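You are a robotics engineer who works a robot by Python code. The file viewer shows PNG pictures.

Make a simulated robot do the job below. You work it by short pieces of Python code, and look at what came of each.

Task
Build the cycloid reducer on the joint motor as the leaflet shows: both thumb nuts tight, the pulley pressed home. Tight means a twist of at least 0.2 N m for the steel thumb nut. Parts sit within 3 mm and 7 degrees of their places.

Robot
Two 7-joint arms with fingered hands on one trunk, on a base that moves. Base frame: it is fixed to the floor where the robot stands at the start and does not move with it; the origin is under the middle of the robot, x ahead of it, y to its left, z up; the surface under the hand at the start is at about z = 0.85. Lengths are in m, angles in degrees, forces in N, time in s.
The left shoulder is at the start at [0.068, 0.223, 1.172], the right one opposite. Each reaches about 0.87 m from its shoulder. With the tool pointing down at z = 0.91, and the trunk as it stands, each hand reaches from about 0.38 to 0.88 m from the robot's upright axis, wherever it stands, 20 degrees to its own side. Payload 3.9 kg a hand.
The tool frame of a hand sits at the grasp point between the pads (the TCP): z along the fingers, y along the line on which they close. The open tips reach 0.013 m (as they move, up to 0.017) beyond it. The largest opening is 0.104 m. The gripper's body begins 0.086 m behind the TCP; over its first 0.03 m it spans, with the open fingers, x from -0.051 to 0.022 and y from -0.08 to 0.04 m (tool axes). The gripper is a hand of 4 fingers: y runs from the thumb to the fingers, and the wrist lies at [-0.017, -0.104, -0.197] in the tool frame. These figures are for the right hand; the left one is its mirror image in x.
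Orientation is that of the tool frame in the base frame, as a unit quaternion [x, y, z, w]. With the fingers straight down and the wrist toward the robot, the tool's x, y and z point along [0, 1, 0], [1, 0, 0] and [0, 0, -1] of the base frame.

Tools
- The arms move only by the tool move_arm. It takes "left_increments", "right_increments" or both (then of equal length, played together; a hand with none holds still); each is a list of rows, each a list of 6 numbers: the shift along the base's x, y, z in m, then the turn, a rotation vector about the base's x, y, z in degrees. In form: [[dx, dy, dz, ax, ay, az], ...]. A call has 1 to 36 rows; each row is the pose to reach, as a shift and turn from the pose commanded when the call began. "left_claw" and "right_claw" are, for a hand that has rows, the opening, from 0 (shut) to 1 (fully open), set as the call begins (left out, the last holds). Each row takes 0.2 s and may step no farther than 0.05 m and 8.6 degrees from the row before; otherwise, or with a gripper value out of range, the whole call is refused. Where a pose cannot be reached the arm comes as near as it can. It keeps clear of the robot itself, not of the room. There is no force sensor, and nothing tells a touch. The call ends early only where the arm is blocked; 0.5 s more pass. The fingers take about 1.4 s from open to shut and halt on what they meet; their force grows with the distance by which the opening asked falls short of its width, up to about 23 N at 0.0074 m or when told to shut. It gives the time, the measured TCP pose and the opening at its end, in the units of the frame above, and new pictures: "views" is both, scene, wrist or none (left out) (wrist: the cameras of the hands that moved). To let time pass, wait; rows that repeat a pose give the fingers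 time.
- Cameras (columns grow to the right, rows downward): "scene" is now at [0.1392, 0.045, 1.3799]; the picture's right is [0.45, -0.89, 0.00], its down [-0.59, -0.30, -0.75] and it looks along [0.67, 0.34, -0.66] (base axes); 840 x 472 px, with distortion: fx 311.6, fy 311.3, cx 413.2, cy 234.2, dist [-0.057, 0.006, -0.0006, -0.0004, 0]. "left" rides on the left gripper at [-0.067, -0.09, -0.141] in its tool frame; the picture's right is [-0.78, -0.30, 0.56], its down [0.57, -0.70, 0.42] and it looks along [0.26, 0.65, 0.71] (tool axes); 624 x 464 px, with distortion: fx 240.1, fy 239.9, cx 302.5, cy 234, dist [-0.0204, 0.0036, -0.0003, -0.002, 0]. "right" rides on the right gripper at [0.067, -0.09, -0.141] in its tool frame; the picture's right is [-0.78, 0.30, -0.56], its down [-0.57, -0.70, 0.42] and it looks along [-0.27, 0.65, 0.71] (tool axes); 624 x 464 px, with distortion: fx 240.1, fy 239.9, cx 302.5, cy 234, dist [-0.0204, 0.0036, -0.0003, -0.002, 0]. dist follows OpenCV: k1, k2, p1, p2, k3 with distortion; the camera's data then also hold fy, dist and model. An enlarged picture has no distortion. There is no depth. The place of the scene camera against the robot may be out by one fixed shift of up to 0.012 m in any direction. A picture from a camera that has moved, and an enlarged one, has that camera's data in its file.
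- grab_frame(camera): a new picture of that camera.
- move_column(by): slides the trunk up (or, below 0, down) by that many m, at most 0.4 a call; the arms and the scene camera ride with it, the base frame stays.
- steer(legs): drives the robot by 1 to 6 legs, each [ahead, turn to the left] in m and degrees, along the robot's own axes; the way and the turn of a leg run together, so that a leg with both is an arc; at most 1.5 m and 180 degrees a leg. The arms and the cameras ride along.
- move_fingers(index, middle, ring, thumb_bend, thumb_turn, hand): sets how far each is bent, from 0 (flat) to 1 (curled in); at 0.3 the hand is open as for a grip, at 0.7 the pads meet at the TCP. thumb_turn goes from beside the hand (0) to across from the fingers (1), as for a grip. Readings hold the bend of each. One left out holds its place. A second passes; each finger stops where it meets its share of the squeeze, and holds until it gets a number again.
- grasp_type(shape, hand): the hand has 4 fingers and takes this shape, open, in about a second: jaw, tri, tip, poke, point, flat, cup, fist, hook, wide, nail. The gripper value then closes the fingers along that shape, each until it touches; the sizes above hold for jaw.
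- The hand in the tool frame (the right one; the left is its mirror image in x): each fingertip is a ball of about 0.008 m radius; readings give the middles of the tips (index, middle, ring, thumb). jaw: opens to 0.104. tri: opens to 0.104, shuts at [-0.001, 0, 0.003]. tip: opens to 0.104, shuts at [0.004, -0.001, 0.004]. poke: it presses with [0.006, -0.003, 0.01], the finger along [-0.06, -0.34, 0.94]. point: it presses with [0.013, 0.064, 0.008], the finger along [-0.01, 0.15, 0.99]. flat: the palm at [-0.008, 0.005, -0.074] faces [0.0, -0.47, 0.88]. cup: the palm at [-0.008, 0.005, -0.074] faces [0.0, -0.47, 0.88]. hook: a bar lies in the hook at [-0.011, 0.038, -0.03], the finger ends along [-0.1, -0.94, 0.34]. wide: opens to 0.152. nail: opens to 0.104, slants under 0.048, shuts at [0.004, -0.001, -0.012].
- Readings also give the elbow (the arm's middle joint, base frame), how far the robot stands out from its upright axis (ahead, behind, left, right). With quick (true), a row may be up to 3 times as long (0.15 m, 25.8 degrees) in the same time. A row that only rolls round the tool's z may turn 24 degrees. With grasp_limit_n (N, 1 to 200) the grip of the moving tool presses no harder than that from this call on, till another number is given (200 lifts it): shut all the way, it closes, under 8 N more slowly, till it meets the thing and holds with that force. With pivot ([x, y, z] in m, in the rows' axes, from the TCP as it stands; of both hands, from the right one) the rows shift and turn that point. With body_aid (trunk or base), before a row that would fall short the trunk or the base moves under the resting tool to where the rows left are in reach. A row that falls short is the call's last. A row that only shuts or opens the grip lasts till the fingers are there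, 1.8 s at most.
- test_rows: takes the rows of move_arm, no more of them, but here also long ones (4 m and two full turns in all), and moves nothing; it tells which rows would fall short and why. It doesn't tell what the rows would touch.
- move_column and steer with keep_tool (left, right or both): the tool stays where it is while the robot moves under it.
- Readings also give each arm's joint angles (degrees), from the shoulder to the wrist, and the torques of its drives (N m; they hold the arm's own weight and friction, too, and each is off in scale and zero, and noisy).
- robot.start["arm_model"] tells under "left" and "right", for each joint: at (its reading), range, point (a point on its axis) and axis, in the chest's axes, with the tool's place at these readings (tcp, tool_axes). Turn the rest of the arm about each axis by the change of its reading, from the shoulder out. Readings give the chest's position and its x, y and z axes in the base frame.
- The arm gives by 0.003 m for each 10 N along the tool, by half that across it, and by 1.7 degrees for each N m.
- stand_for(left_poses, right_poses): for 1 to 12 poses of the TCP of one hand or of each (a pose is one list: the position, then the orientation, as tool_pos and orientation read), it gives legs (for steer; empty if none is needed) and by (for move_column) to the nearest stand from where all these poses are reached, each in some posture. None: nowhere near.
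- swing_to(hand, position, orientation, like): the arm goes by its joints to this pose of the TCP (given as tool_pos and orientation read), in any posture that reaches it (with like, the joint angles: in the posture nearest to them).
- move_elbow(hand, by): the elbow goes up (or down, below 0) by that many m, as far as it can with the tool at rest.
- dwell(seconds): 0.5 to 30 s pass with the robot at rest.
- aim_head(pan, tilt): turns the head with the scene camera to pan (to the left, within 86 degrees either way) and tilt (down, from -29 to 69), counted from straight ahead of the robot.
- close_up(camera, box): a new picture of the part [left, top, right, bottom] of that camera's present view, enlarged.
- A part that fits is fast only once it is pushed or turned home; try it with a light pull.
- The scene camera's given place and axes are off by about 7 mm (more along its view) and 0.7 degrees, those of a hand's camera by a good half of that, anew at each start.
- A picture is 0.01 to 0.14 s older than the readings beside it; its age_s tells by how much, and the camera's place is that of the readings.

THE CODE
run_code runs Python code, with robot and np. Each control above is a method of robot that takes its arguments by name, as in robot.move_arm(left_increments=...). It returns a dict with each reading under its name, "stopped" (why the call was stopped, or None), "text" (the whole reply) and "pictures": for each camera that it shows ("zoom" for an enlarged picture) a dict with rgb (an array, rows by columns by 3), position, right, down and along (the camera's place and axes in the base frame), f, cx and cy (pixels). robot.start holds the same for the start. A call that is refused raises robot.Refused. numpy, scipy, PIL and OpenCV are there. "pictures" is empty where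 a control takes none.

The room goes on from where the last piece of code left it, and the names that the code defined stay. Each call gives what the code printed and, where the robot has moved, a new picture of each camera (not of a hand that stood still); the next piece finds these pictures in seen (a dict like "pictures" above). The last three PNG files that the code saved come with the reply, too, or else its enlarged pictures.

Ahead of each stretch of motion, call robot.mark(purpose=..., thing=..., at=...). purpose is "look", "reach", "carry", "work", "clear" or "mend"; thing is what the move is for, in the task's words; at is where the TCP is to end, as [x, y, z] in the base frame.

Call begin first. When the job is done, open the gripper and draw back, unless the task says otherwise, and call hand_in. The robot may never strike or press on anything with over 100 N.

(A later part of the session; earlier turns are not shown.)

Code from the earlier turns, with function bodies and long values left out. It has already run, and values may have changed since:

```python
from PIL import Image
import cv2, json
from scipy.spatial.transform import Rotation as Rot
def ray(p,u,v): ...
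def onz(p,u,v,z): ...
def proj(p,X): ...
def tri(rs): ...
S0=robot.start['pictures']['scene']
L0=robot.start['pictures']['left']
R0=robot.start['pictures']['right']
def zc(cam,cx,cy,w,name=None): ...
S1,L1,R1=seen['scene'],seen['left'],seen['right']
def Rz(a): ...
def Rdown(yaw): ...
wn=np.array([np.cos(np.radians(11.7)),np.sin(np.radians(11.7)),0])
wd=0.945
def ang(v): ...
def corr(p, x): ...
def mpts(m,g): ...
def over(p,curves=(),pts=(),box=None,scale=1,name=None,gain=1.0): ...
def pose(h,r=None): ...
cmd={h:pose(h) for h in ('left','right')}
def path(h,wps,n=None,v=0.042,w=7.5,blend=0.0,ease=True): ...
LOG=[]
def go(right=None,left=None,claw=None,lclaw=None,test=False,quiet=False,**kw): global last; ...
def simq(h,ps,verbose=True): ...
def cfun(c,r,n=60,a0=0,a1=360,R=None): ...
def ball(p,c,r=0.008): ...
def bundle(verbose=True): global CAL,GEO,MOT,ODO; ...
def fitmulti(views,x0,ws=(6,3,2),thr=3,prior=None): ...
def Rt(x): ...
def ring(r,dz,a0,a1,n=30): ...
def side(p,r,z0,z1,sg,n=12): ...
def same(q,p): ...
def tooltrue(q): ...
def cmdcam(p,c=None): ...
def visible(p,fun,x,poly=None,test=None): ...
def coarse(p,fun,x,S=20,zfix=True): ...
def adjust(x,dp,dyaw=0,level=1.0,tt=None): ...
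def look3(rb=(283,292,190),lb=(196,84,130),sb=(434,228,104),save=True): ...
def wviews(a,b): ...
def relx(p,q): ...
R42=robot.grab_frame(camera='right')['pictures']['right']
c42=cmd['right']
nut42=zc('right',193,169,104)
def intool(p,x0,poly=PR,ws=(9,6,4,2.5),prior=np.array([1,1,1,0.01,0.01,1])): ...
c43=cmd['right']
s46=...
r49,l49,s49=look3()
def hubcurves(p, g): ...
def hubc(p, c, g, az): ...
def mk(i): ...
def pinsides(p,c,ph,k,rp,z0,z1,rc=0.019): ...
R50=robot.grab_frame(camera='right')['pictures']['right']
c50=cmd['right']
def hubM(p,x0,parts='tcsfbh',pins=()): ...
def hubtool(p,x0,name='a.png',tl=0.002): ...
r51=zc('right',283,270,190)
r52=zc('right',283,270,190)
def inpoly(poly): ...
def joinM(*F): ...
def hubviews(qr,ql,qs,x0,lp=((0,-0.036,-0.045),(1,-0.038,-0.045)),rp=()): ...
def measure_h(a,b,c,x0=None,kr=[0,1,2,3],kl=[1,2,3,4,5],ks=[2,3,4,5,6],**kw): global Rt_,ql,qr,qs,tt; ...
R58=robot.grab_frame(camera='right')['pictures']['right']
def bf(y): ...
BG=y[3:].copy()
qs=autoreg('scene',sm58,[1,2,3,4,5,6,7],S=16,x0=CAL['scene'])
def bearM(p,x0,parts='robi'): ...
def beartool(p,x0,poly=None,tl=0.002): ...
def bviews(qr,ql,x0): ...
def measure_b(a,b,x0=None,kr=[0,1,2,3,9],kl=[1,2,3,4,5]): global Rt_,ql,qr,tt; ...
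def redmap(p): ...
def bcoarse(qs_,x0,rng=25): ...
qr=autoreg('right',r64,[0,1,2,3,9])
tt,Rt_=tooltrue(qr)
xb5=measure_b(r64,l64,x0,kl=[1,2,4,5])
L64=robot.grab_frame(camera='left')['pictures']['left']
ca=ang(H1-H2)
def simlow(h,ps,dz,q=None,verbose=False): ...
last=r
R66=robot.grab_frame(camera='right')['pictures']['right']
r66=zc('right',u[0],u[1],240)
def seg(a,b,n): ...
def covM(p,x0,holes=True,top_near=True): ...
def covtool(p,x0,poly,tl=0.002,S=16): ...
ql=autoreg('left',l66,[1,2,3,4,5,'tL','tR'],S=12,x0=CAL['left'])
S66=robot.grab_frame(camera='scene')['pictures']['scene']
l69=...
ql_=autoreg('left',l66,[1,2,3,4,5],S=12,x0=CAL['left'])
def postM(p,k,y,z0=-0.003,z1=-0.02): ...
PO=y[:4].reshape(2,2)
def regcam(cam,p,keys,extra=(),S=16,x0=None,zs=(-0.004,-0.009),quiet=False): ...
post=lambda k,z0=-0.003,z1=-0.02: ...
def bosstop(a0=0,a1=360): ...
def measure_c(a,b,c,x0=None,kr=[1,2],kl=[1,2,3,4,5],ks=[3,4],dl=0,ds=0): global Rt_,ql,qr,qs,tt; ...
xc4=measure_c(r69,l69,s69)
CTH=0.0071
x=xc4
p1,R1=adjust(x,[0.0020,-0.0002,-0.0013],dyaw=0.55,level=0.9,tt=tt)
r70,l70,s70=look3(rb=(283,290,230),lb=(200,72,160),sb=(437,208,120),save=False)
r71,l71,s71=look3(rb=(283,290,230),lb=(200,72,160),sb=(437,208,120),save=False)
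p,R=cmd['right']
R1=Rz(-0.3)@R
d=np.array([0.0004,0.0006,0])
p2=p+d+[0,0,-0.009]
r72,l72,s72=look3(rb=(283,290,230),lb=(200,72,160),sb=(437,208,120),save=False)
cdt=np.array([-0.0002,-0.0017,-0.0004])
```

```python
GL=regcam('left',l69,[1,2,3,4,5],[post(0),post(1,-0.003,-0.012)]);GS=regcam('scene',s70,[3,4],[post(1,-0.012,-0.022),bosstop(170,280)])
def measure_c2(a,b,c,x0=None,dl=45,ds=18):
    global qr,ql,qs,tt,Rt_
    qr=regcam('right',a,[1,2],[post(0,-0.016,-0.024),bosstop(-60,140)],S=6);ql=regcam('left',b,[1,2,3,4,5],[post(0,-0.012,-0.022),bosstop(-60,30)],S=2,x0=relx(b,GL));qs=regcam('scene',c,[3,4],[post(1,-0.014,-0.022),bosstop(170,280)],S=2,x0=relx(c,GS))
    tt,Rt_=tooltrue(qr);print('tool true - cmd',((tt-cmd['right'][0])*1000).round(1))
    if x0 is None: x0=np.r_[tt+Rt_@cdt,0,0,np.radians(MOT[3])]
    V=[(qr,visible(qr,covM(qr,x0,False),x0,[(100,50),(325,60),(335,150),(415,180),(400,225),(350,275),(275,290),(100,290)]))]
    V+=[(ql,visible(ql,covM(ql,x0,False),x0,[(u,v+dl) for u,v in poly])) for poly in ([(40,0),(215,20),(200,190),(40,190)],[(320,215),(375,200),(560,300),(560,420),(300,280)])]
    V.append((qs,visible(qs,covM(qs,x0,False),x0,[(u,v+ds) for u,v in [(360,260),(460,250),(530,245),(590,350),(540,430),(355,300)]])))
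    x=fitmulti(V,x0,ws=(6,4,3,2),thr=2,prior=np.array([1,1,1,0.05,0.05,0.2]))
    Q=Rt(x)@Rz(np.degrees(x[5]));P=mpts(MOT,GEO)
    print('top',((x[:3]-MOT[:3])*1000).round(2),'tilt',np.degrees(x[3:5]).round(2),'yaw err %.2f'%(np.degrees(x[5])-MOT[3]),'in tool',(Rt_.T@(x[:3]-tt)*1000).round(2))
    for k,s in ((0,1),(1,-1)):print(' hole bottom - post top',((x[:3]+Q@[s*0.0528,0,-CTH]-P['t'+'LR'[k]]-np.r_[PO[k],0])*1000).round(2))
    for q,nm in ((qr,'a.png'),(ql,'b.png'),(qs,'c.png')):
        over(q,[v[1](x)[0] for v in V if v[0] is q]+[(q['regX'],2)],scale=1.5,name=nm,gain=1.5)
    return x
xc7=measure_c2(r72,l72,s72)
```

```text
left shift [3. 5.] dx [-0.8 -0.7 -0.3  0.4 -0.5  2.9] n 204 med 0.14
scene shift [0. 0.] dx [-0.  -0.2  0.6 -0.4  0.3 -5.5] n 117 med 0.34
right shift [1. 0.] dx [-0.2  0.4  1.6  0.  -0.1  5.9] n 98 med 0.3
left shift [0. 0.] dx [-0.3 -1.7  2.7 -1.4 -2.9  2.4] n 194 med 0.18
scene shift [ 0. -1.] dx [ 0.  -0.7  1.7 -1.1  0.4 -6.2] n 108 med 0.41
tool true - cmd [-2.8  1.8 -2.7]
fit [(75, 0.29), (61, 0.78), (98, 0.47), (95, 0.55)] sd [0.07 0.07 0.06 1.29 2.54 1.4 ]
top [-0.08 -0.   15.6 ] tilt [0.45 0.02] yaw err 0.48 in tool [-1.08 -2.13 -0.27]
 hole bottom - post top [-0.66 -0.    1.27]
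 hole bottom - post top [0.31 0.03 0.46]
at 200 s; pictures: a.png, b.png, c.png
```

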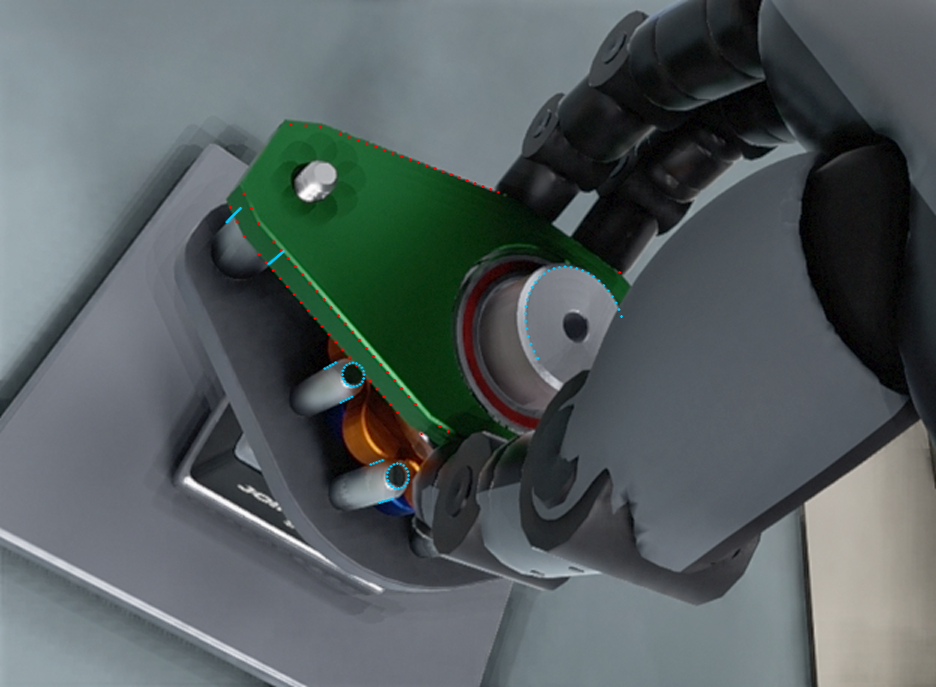

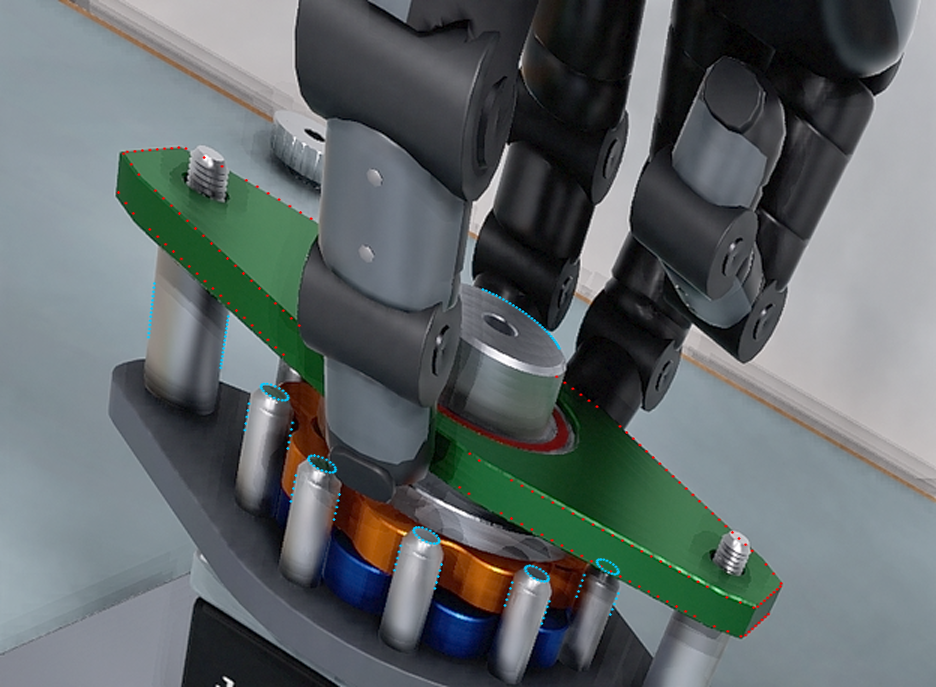

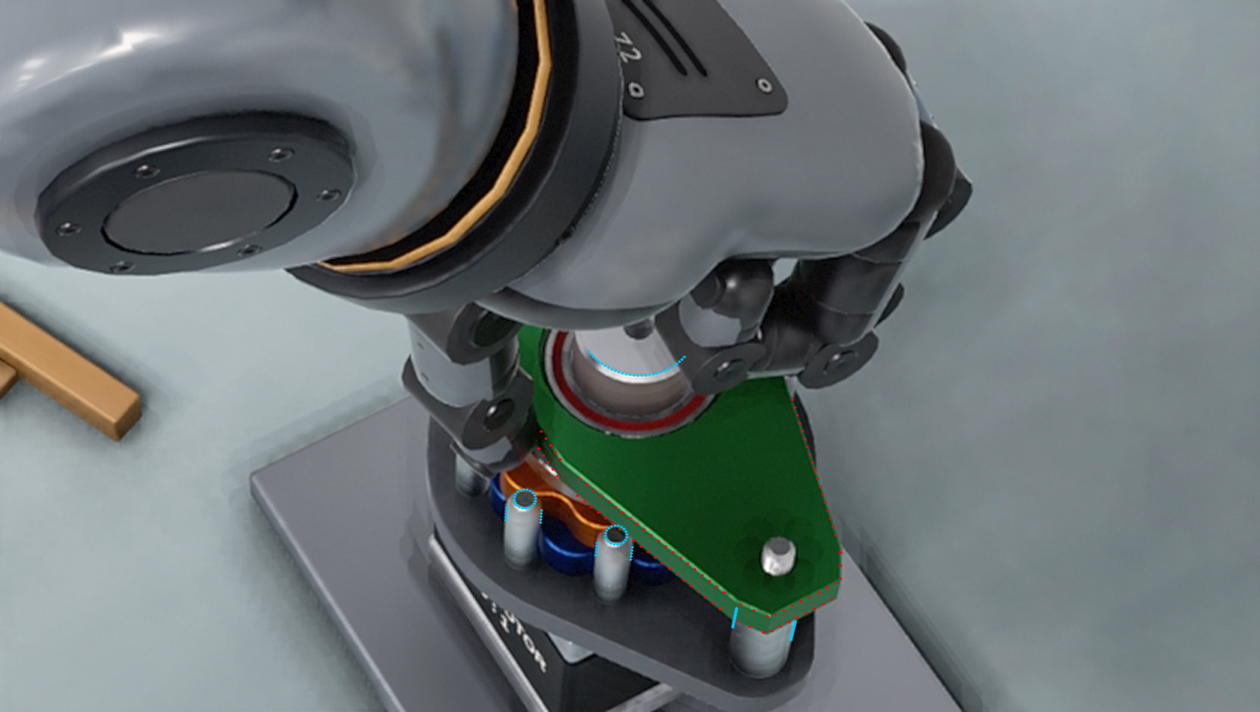

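```python
q=cmdcam(nut42,c42);az=ang(q['position']-np.array([0.771,0.073,0.86]))
def nutf(q,az):
    def f(y):
        c=y[:3];L=[cfun(c,y[3],50),cfun(c+[0,0,-y[4]],y[3],24,az-65,az+65),cfun(c,y[5],20)]
        return np.vstack([l[0] for l in L]),np.vstack([l[1] for l in L])
    return f
N2a,e=tri([ray(q,944-624,217),ray(cmdcam(dict(seen['right'],**{k:R42[k] for k in ('rgb',)}),c43),165,132)]);print(N2a,e)
for zt in (0.860,0.863):
    c0=onz(q,944-624,217,zt);y=fitmulti([(q,nutf(q,az))],np.r_[c0,0.0135,0.011,0.0035],ws=(8,5,3,2),thr=2,prior=np.r_[1,1,0.00001,1,1,1]);print((y*1000).round(2))
over(q,[nutf(q,az)(y)[0]],box=[190,120,440,340],scale=4,name='a.png',gain=1.4)
u=proj(dict(qr,f=240.1,cx=302.5,cy=234),np.array([0.783,0.6335,0.862]));n1r=same(qr,zc('right',u[0],u[1],60,'b.png'))
u=proj(corr(seen['scene'],CAL['scene']),np.array([0.783,0.6335,0.862]));n1s=same(qs,zc('scene',u[0],u[1],70,'c.png'))
```

```text
[0.7699 0.0628 0.8539] [0.0006414405968484487, 0.00064144059684857]
fit [(94, 0.16)] sd [0.04 0.05 0.01 0.03 0.11 0.09]
[770.62  67.82 860.    12.9   10.31   3.53]
fit [(94, 0.16)] sd [0.04 0.05 0.01 0.03 0.11 0.09]
[770.75  70.49 863.    12.71  10.17   3.48]
at 200 s; pictures: a.png, b.png, c.png
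```

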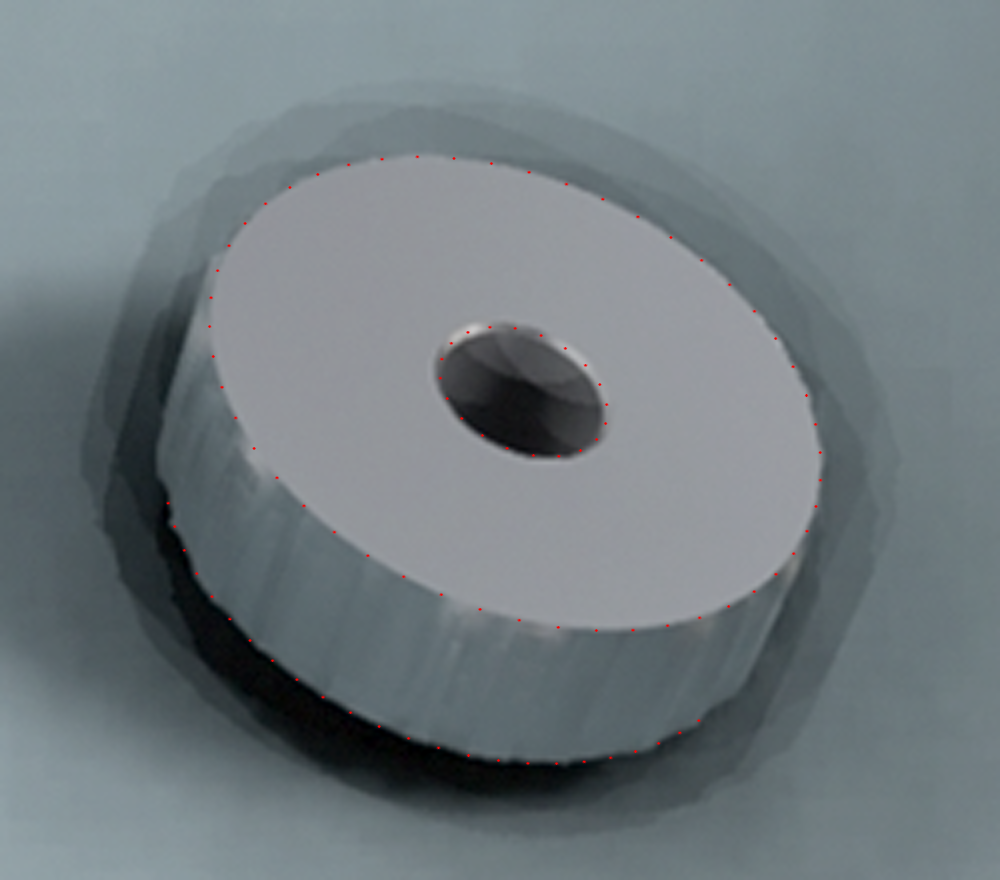

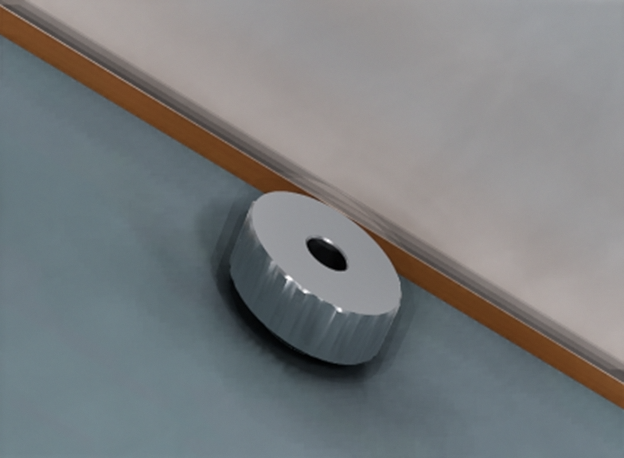

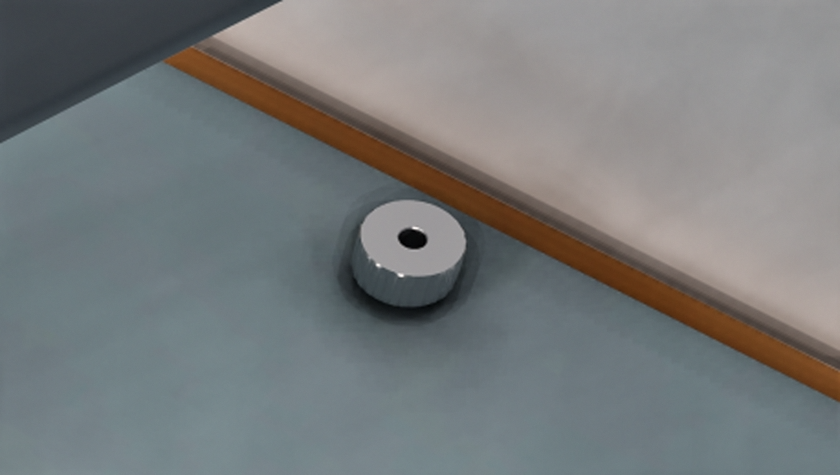

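```python
N1,e=tri([ray(n1r,327,253.5),ray(n1s,412.5,238),ray(ql_,306/1.5,160.5/1.5)]);print(N1,e)
V=[(v,(lambda v,i:lambda y:nutf(v,ang(v['position']-N1))(np.r_[y[:3]+y[6+2*i]*v['right']+y[7+2*i]*v['down'],y[3:6]]))(v,i)) for i,v in enumerate((n1r,n1s,ql_))]
y=fitmulti(V,np.r_[N1,0.0128,0.0105,0.0035,np.zeros(6)],ws=(5,3,2),thr=2,prior=np.r_[np.full(3,1e-5),1,1,1,np.full(6,0.001)]);print((y*1000).round(2))
print('to wall',wd-wn@N1)
# bench level near the nut: the wooden edge strip seen from two cameras
l72n=zc('left',186,45,50,'c.png')
over(ql_,[V[2][1](y)[0]],box=[160,70,260,160],scale=8,name='a.png',gain=1.4);over(n1r,[V[0][1](y)[0]],box=[200,160,440,400],scale=4,name='b.png',gain=1.8)
```

```text
[0.779  0.6329 0.8639] [0.0020052685397843888, 0.0018763669886306088, 0.0013283526728050167]
fit [(94, 0.37), (94, 0.21), (94, 0.21)] sd [0.01 0.01 0.01 0.04 0.07 0.06 0.05 0.05 0.05 0.04 0.15 0.1 ]
[779.02 632.93 863.86  12.66   9.71   3.18   1.7    1.36  -0.42  -1.87  -1.     0.61]
to wall 0.05381685853569762
at 200 s; pictures: c.png, a.png, b.png
```

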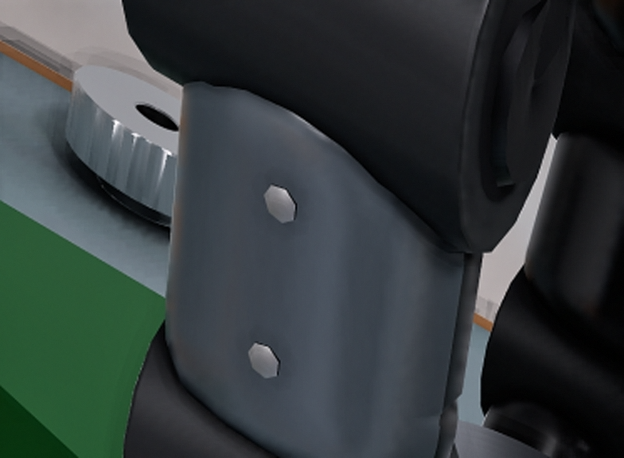

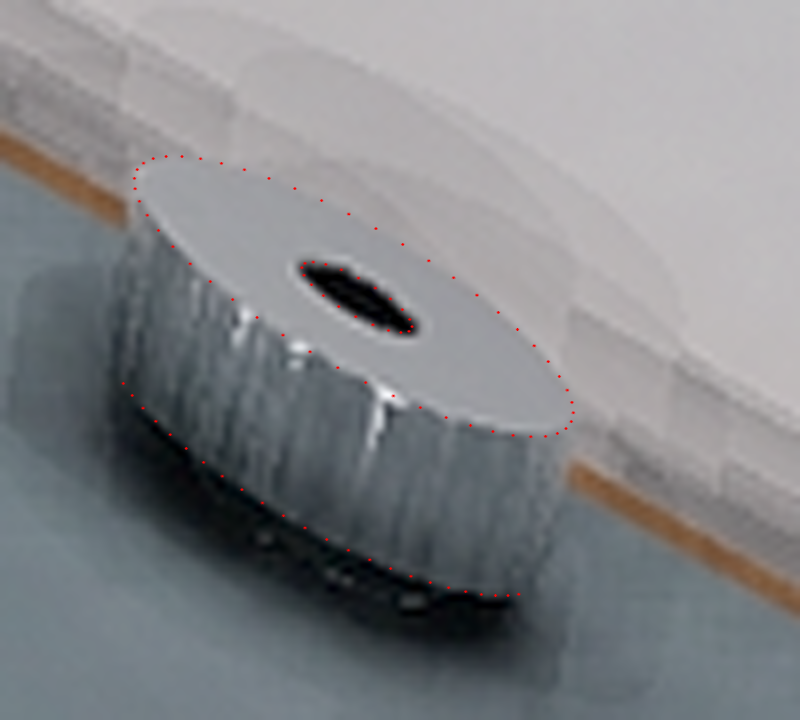

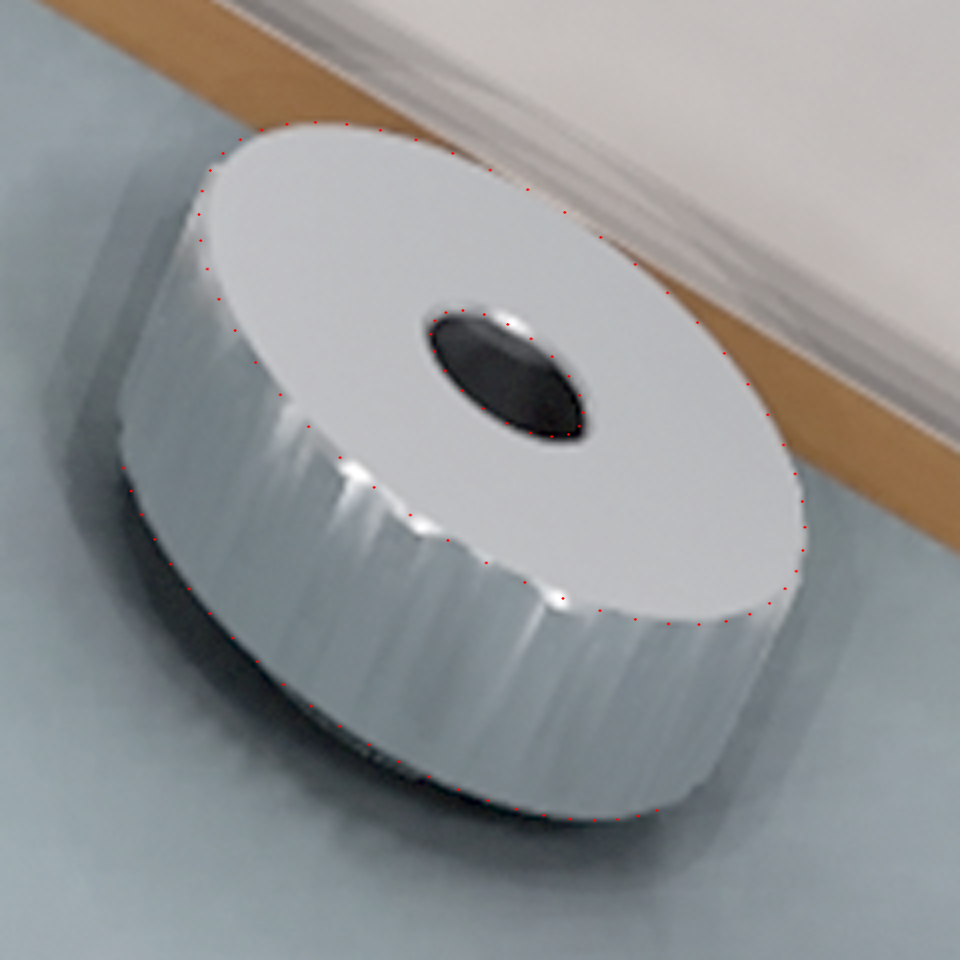

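```python
for v,pts in ((n1s,[(195,49),(840,369),(172,66),(840,402)]),(n1r,[(0,5),(624,379),(0,38),(624,410)])):
    c_=onz(v,*( (412.5,238) if v is n1s else (327,253.5)),0.8635)
    print(c_,[round(float(wn@(onz(v,*uv,0.849)-c_))*1000,1) for uv in pts])
q=cmdcam(R50,c50);t,R=c50
def ontool(q,uv,x,t,R):
    o,d=ray(q,*uv);o=R.T@(o-t);d=R.T@d;return o+d*(x-o[0])/d[0]
q=cmdcam(r51,(np.array([0.7203,-0.153,0.8936]),Rdown(-100)));t,R=np.array([0.7203,-0.153,0.8936]),Rdown(-100)
for uv in [(568/1.5,167/1.5),(650/1.5,72/1.5)]:print((ontool(q,uv,0.020,t,R)*1000).round(1))
q=cmdcam(r52,(t+[0,0,0.016],R))
for uv in [(538/1.5,237/1.5),(627/1.5,128/1.5)]:print((ontool(q,uv,0.018,t+[0,0,0.016],R)*1000).round(1))
q=cmdcam(r66,(np.array([0.349,0.6393,0.9037]),Rdown(ca-90)))
for uv in [(572/1.5,47/1.5),(630/1.5,15/1.5)]:print((ontool(q,uv,0.022,np.array([0.349,0.6393,0.9037]),Rdown(ca-90))*1000).round(1))
Image.fromarray(R50['rgb']).crop((260,160,420,300)).resize((960,840),Image.BICUBIC).save('a.png')
```

```text
[0.781  0.6352 0.8635] [38.8, 39.9, 30.0, 30.3]
[0.7794 0.631  0.8635] [38.6, 38.6, 30.1, 29.4]
[ 20.   33.5 -13.8]
[ 20.   44.8 -31.2]
[18.  22.1 -8.4]
[ 18.   36.6 -26.1]
[ 22.   45.2 -14. ]
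[ 22.   38.7 -36.9]
at 200 s; pictures: a.png
```

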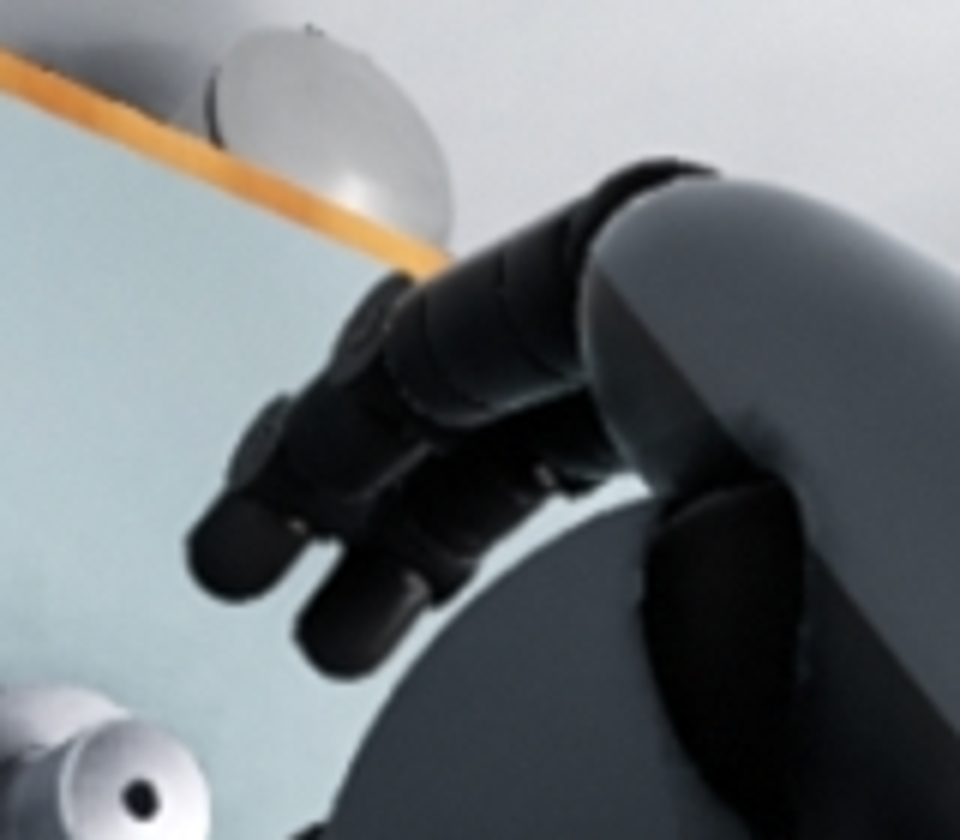

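```python
def lastcmd(t):
    return min(LOG,key=lambda e:abs(e[0]['time']-t))
for s_,t_,uvs in ((s49,140.3,[(657,122),(607,183),(583,222)]),(s46,137.2,[(648,120),(602,184),(556,225)]),(s70,197.8,[(968/1.5,163/1.5),(915/1.5,265/1.5),(852/1.5,322/1.5)])):
    r_,c_=lastcmd(t_);t,R=pose('right',r_);q=corr(s_,CAL['scene'])
    print(r_['right_grip_width'],r_['right_fingertips'][1],[(ontool(q,uv,x_,t,R)*1000).round(1) for uv,x_ in zip(uvs,(-0.021,-0.02,-0.04))])
ims=[R50['rgb'],L64['rgb'],R58['rgb'],R66['rgb']]
Image.fromarray(np.vstack([np.hstack(ims[:2]),np.hstack(ims[2:])])).save('a.png')
ims=[cv2.resize(v['rgb'],(624,464)) for v in (L0,R0,L1,R1,S0,S1)]
Image.fromarray(np.vstack([np.hstack(ims[:2]),np.hstack(ims[2:4]),np.hstack(ims[4:])])).save('b.png')
```

```text
0.0572 [-0.0106, 0.0369, 0.0042] [array([-21. ,  52.9, -42.8]), array([-20. ,  42.4, -15.4]), array([-40. ,  23.2, -39.3])]
0.0477 [-0.011, 0.0308, 0.0038] [array([-21. ,  53.7, -36.1]), array([-20. ,  44.8,  -6.2]), array([-40. ,  19.4, -32.7])]
0.0438 [-0.0111, 0.0286, 0.0044] [array([-21. ,  56.7, -31.2]), array([-20. ,  50.4,  -1.1]), array([-40. ,  17.6, -31.5])]
Traceback (most recent call last):
  File "code169", line 8, in <module>
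    ims=[cv2.resize(v['rgb'],(624,464)) for v in (L0,R0,L1,R1,S0,S1)]
                    ~^^^^^^^
IndexError: only integers, slices (`:`), ellipsis (`...`), numpy.newaxis (`None`) and integer or boolean arrays are valid indices
at 200 s; pictures: a.png
```

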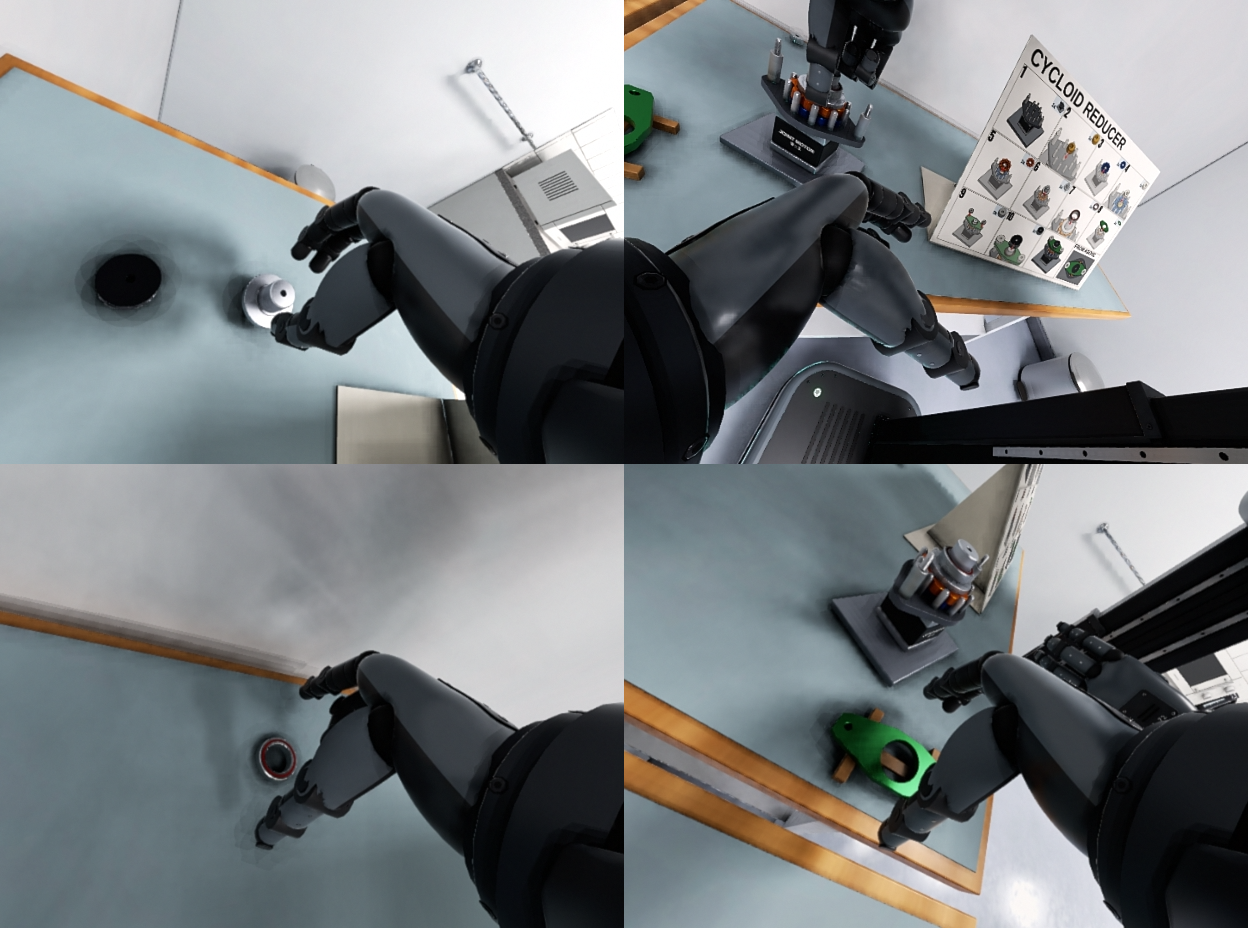

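```python
qa=cmdcam(R50,c50);qb=corr(L64,CAL['left'])
def vplane(q,uvs):
    o=q['position'];ds=[ray(q,*uv)[1] for uv in uvs];return [(o*[1,1,0],np.r_[d[:2]/np.linalg.norm(d[:2]),0]) for d in ds]
ra=vplane(qa,[(179,2),(160,118)]);rb=vplane(qb,[(521,202),(620,142)]);print([ang(d) for o,d in ra+rb])
Xc,e=tri(ra+rb);print('room corner',Xc,wn@Xc)
qq=corr(S66,CAL['scene']);Image.fromarray(S66['rgb']).crop((0,60,210,240)).resize((1050,900),Image.BICUBIC).save('a.png')
p,R=cmd['right'];N1=np.array([0.7805,0.6335,0.8635]);Rg=Rdown(11.7);ph=N1-Rg@np.array([0,0.050,0.036])
wps=[(p+[0,0,0.045],R),([0.62,0.585,0.985],Rdown(4)),(ph,Rg),(ph+Rg@[0,0.012,0.035],Rg)]
ps=path('right',wps,blend=0.8);simq('right',ps);t=go(ps,test=True)
```

```text
[np.float64(-69.05210987789361), np.float64(-69.42596175453133), np.float64(-55.50291681315234), np.float64(-55.27008369085074)]
room corner [ 1.1663 -1.0311  0.    ] 0.9329667799897153
[0.444 0.501 0.966] -12 True [  73   65  -99  113 -116   93  -22] c 0.145 [0.58 0.37 1.36]
[0.444 0.501 0.981] -12 True [  74   66  -98  114 -115   94  -22] c 0.146 [0.59 0.36 1.37]
[0.453 0.505 1.007] -11 True [  77   70  -97  116 -114   96  -25] c 0.151 [0.59 0.35 1.38]
[0.487 0.521 1.004] -8 True [  77   74  -98  114 -117   91  -33] c 0.159 [0.6  0.33 1.39]
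[0.523 0.538 0.999] -5 True [  77   76  -99  110 -119   87  -41] c 0.162 [0.61 0.32 1.39]
[0.558 0.555 0.994] -1 True [  76   78 -100  106 -121   81  -48] c 0.160 [0.61 0.31 1.39]
[0.594 0.572 0.989] 2 True [  75   79 -100  100 -122   76  -55] c 0.160 [0.61 0.31 1.39]
[0.628 0.587 0.979] 5 True [  74   79 -101   94 -122   70  -62] c 0.159 [0.61 0.31 1.39]
[0.658 0.598 0.956] 7 True [  71   77 -101   86 -122   64  -66] c 0.149 [0.61 0.32 1.38]
[0.688 0.608 0.933] 9 True [  69   74 -101   77 -122   57  -71] c 0.116 [0.61 0.32 1.36]
[0.718 0.619 0.91 ] 11 True [  65   70 -101   67 -120   51  -77] c 0.084 [0.6  0.33 1.34]
[0.738 0.625 0.88 ] 12 True [  62   64 -100   57 -117   46  -82] c 0.064 [0.59 0.35 1.32]
[0.743 0.626 0.866] 12 True [  60   62 -100   52 -116   44  -83] c 0.059 [0.59 0.35 1.3 ]
[0.743 0.626 0.864] 12 True [  60   62 -100   52 -116   44  -84] c 0.058 [0.58 0.35 1.3 ]
every row is in reach
right fingertips at the last pose, as now bent (base frame): [[0.768, 0.642, 0.858], [0.772, 0.623, 0.858], [0.744, 0.597, 0.926], [0.709, 0.621, 0.859]]
at 200 s; pictures: scene, a.png
```

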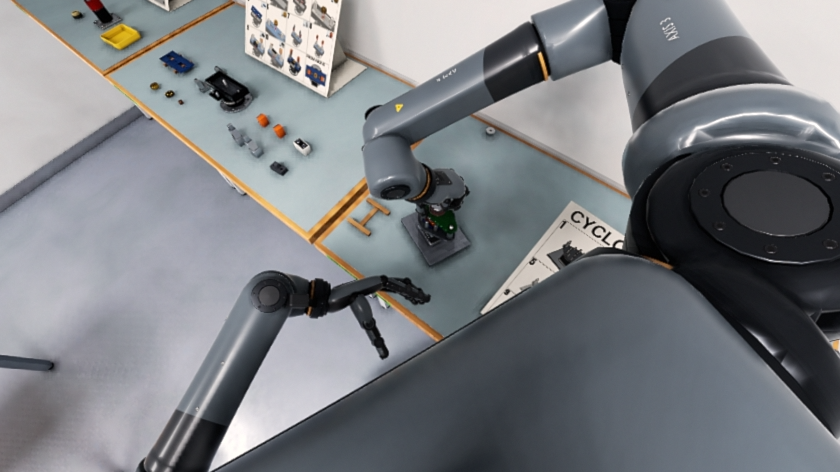

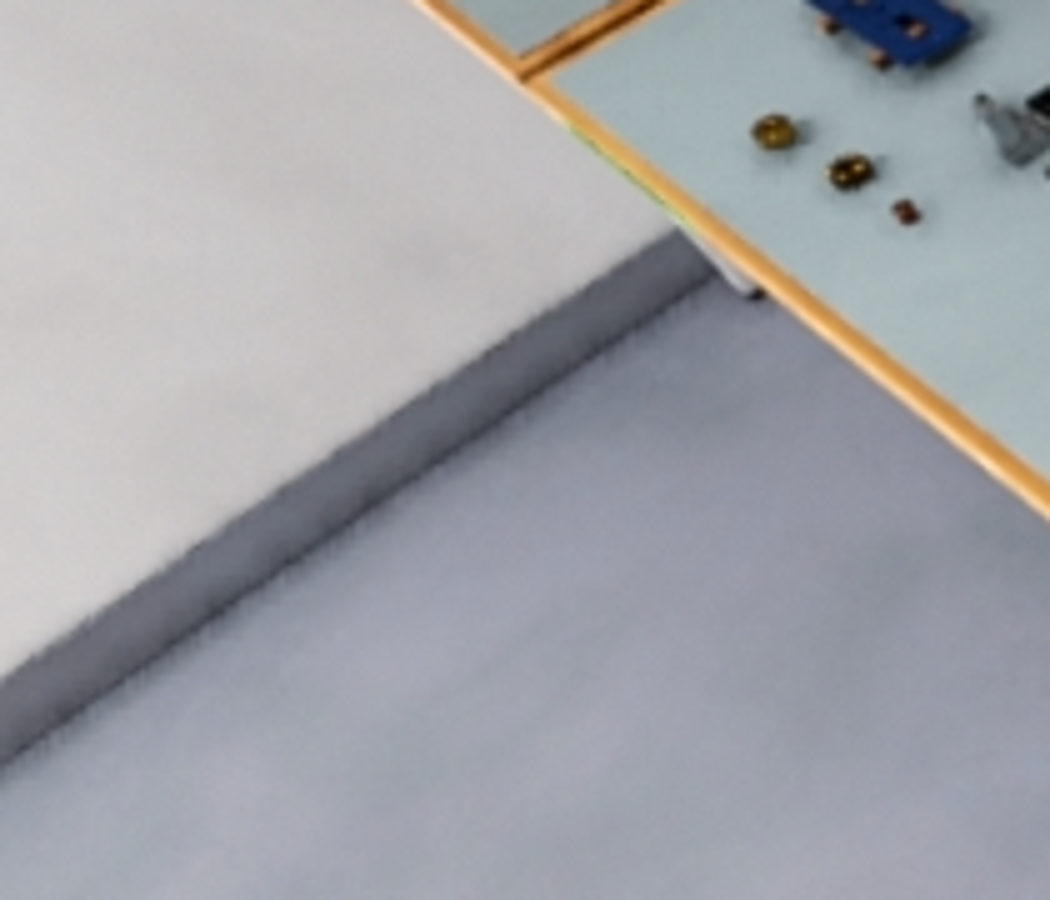

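```python
p,R=cmd['right'];p1=p+[0,0,-0.0011]
robot.mark(purpose='carry',thing='green cover',at=p1.tolist())
r=go([(p1,R)],quiet=True)
robot.mark(purpose='clear',thing='green cover',at=(p1+[0,0,0.04]).tolist())
r=go([(p1,R),(p1,R),(p1+[0,0,0.005],R),(p1+[0,0,0.02],R),(p1+[0.002,0.001,0.04],R)],claw=0.064/0.104)
wps=[([0.47,0.512,1.008],Rdown(-9)),([0.62,0.585,0.985],Rdown(4)),(ph,Rg)]
ps=path('right',wps,blend=0.8);print(len(ps),simq('right',ps,False))
robot.mark(purpose='reach',thing='first thumb nut',at=ph.tolist())
r=go(ps,claw=1.0)
R73=robot.grab_frame(camera='right')['pictures']['right'];u=proj(cmdcam(R73),N1);print(u)
r73=zc('right',u[0]+15,u[1],130,'a.png');c73=cmd['right']
l73=zc('left',200,72,160,'b.png');s73=zc('scene',437,208,120,'c.png')
```

```text
["right joints allow a turn about the tool's z of: [220.0, -130.0]"]
["right joints allow a turn about the tool's z of: [220.0, -110.0]"]
right t=202.7 [0.4453 0.5042 1.0016] yaw -11.4 err mm [-0.8  2.4 -1.9] deg [0.4 0.1 0.3] w 0.0654 elbow [0.5888, 0.3582, 1.3786] H 1.3519
  q [75.8, 68.3, -97.1, 115.9, -113.8, 95.9, -23.5] tq [11.02, 4.56, 6.83, -0.28, 0.46, 0.79, 0.0]
  tips [[0.01, 0.0401, 0.0037], [-0.0109, 0.0395, 0.0037], [-0.0297, -0.0067, -0.0544], [-0.0005, -0.0411, 0.0025]] [0.45, 0.45, 0.95, 0.44, 1.0]
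12 (array([  63.6459,   67.5952, -100.5417,   62.066 , -118.2484,   47.9834,  -80.8741]), np.float64(0.07025084470136103))
["right joints allow a turn about the tool's z of: [50.0, -40.0]"]
right t=205.5 [0.7301 0.6256 0.8973] yaw 11.6 err mm [-1.4  2.2 -2.2] deg [-0.2 -0.1 -0.1] w 0.0964 elbow [0.5945, 0.3403, 1.328] H 1.351
  q [63.9, 66.6, -101.1, 61.0, -117.6, 48.0, -81.2] tq [14.53, 9.77, 4.93, -3.33, -0.09, 0.18, 0.12]
  tips [[0.0119, 0.0576, 0.0033], [-0.0114, 0.0598, 0.0044], [-0.0297, -0.0067, -0.0544], [0.0013, -0.0599, 0.0011]] [0.31, 0.3, 0.95, 0.35, 0.97]
[296.1411 254.7225]
at 206 s; pictures: scene, right, a.png, b.png, c.png
```

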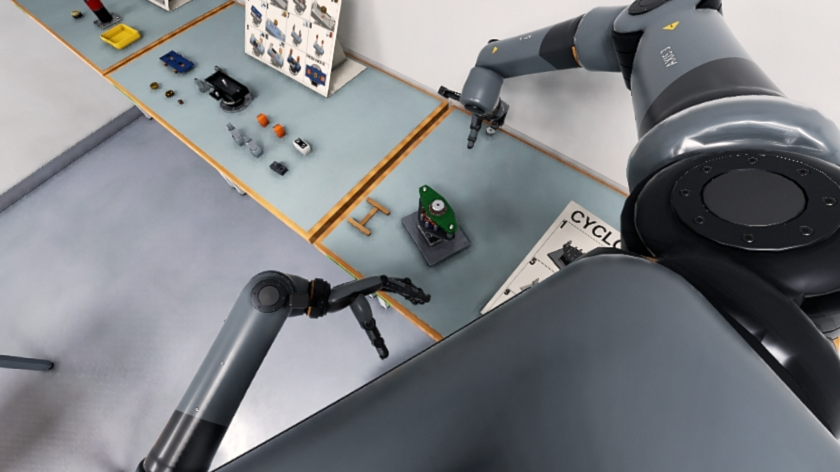

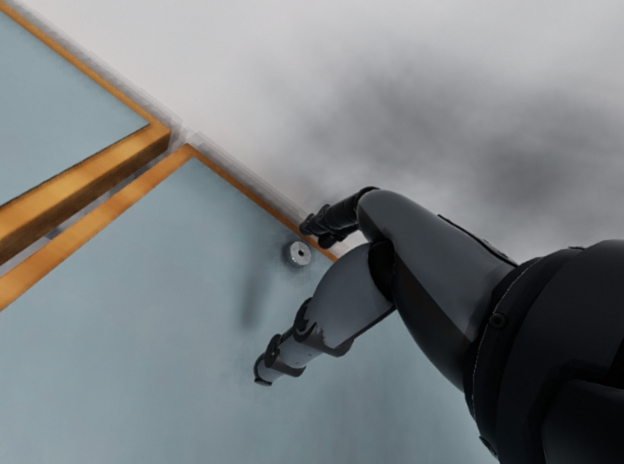

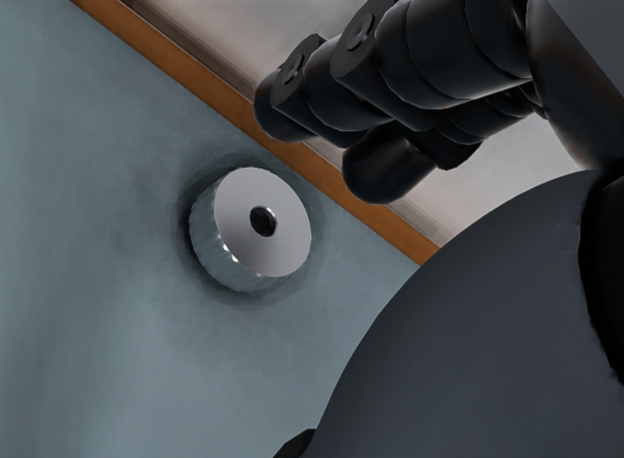

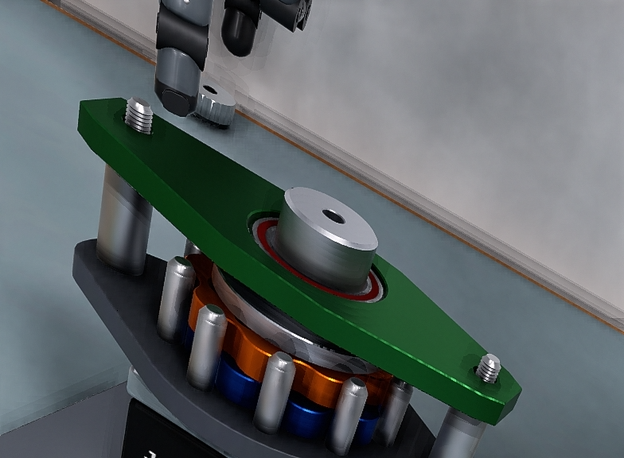

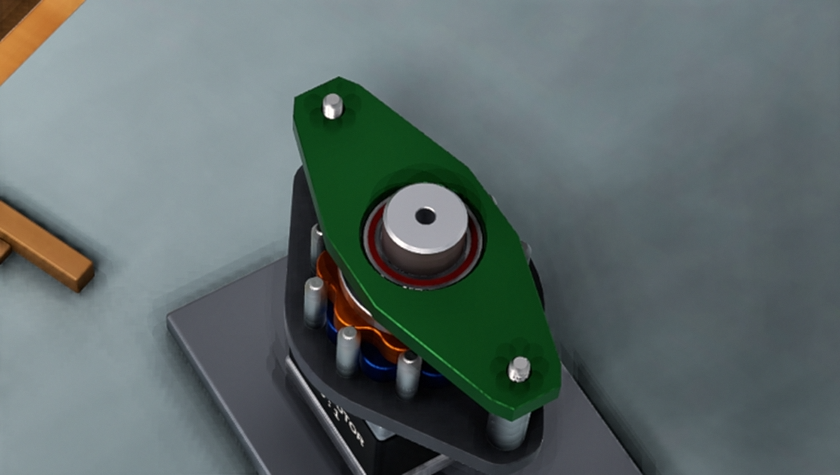

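```python
ql=regcam('left',l73,[1,2,3,4],[post(0,-0.012,-0.022),bosstop()],S=2,x0=relx(l73,GL));qs=regcam('scene',s73,[2,3,4],[post(1,-0.014,-0.022),bosstop()],S=2,x0=relx(s73,GS))
GL2,GS2=ql,qs
x0=np.r_[MOT[:3]+[0,0,0.015],0,0,np.radians(MOT[3])];V=[(ql,covM(ql,x0,False)),(qs,covM(qs,x0,False))]
xc8=fitmulti(V,x0,ws=(5,3,2),thr=2,prior=np.array([1,1,1,0.05,0.05,0.2]));print((xc8[:3]-MOT[:3])*1000,np.degrees(xc8[3:]))
over(ql,[V[0][1](xc8)[0],(ql['regX'],2),(ring(BG[1],0,0,360,50)(xb5*[1,1,1,0,0,0])[0],1)],scale=1.5,name='b.png',gain=1.4)
SL,e=tri([ray(ql,139,102),ray(qs,332,100)]);SR,e2=tri([ray(ql,491,358),ray(qs,520,363)]);P=mpts(MOT,GEO);print((SL-P['sL'])*1000,(SR-P['sR'])*1000)
q=cmdcam(r73);az=ang(q['position']-N1)
c0=onz(q,263,221,0.8655);y=fitmulti([(q,nutf(q,az))],np.r_[c0,0.0128,0.01,0.0034],ws=(6,4,2),thr=2,prior=np.r_[1,1,1e-5,1,1,1]);print((y*1000).round(2))
t,R=cmd['right'];print(R.T@(y[:3]-t)*1000,[round(float(wn@(onz(q,*uv,0.851)-y[:3]))*1000,1) for uv in ((104,0),(440,246))])
over(q,[nutf(q,az)(y)[0]]+[(ball(q,t+R@np.array(k)),1) for k in np.array(last['right_fingertips'])[[0,1]]],scale=1.5,name='a.png',gain=1.4)
```

```text
left shift [1. 0.] dx [-0.7 -1.5  2.4 -0.9 -1.8  3.3] n 177 med 0.15
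scene shift [ 0. -2.] dx [-0.2 -0.8  3.9 -1.2  1.1 -6.3] n 140 med 0.36
fit [(208, 0.66), (207, 0.3)] sd [0.05 0.07 0.06 1.41 2.25 1.26]
[-0.0644 -0.0012 15.5199] [ 0.2086 -0.343  78.4683]
[-1.0771 -0.1281 -0.2636] [-0.0176  0.3345 -0.6621]
fit [(94, 0.19)] sd [0.06 0.05 0.01 0.04 0.14 0.1 ]
[785.03 631.29 865.5   12.7   10.08   3.4 ]
[-3.0865 53.9879 34.    ] [37.1, 39.0]
at 206 s; pictures: b.png, a.png
```

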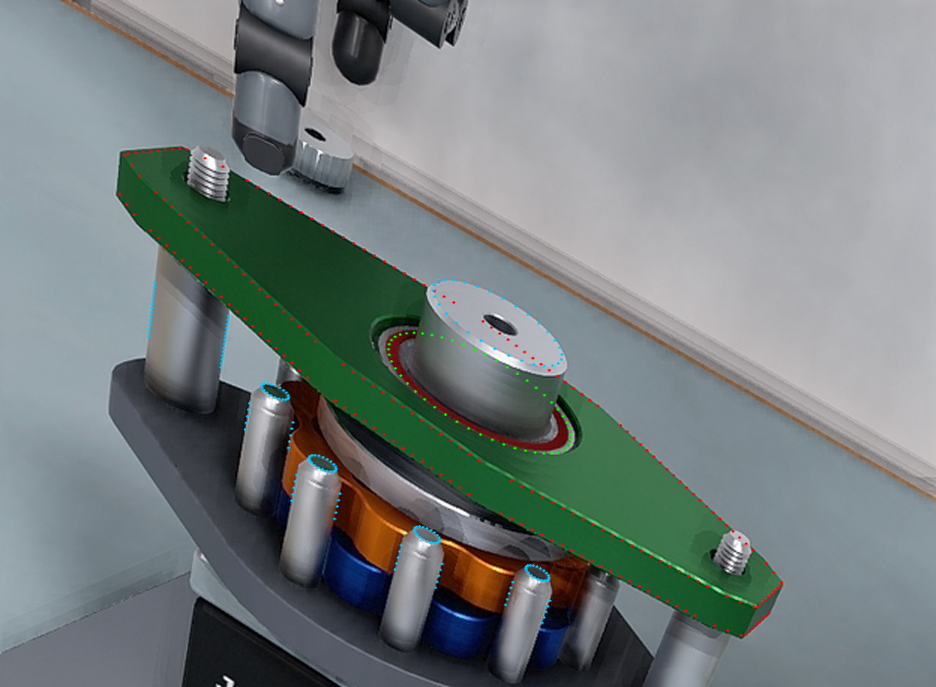

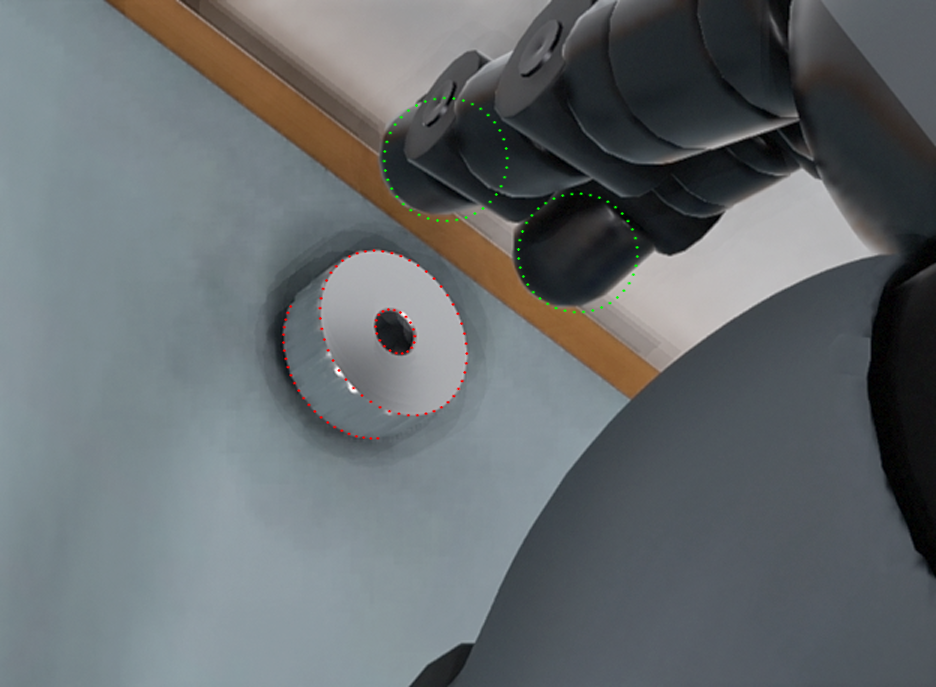

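```python
NR=0.0127;N1c=y[:3].copy();t,R=cmd['right'];pg=N1c-R@np.array([0.0002,0.0370,0.0015]);print(pg)
ps=[(t*0.6+pg*0.4+[0,0,0.010],R),(np.r_[t[:2]*0.15+pg[:2]*0.85,0.893],R),(np.r_[pg[:2],0.887],R),(np.r_[pg[:2],0.879],R),(np.r_[pg[:2],0.872],R),(pg,R)]
robot.mark(purpose='reach',thing='first thumb nut',at=pg.tolist())
r=go(ps)
def nutM(p,x0,parts='tbh'):
    az=ang(p['position']-x0[:3]);F=[]
    if 't' in parts:F+=[ring(NR,0,0,360,50)]
    if 'b' in parts:F+=[ring(NR,-0.0101,az-65,az+65,24)]
    if 'h' in parts:F+=[ring(0.0034,0,0,360,20)]
    if 's' in parts:F+=[side(p,0.013,-0.001,-0.009,sg,8) for sg in (1,-1)]
    return joinM(*F)
def nuttool(p,x0,poly=None,tl=0.002,S=14):
    q=cmdcam(p);M=nutM(q,x0)
    if poly:M=visible(q,M,x0,poly)
    x=coarse(q,M,x0,S=S);x=fitmulti([(q,M)],x,ws=(4,3,2),thr=2,prior=np.array([1,1,1,tl,tl,0.001]))
    t,R=cmd['right'];print('in tool',(R.T@(x[:3]-t)*1000).round(2),'tilt',np.degrees(x[3:5]).round(2))
    over(q,[M(x)[0]]+[(ball(q,t+R@np.array(k)),1) for k in np.array(last['right_fingertips'])[[0,1,3]]],scale=1.5,name='a.png',gain=1.4);return x
r74=zc('right',320,250,130);xn=nuttool(r74,np.r_[N1c,0,0,0])
u=proj(corr(seen['scene'],CAL['scene']),N1);s74=zc('scene',u[0],u[1]-8,90,'c.png')
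```

```text
[0.7488 0.6236 0.867 ]
["right joints allow a turn about the tool's z of: [40.0, -30.0]"]
right t=207.7 [0.7468 0.6262 0.8634] yaw 11.6 err mm [-2.   2.6 -3.6] deg [-0.2 -0.  -0.1] w 0.0964 elbow [0.5822, 0.3487, 1.3007] H 1.351
  q [59.6, 61.4, -100.2, 51.0, -115.5, 43.5, -84.7] tq [14.23, 9.75, 4.18, -3.39, -0.1, 0.14, 0.16]
  tips [[0.0119, 0.0576, 0.0033], [-0.0114, 0.0598, 0.0044], [-0.0297, -0.0067, -0.0544], [0.0013, -0.0599, 0.0011]] [0.31, 0.3, 0.95, 0.35, 0.97]
fit [(94, 0.31)] sd [0.37 0.12 0.42 8.12 2.78 1.43]
in tool [ 0.1  37.25  1.01] tilt [1.14 0.02]
at 208 s; pictures: scene, right, a.png, c.png
```

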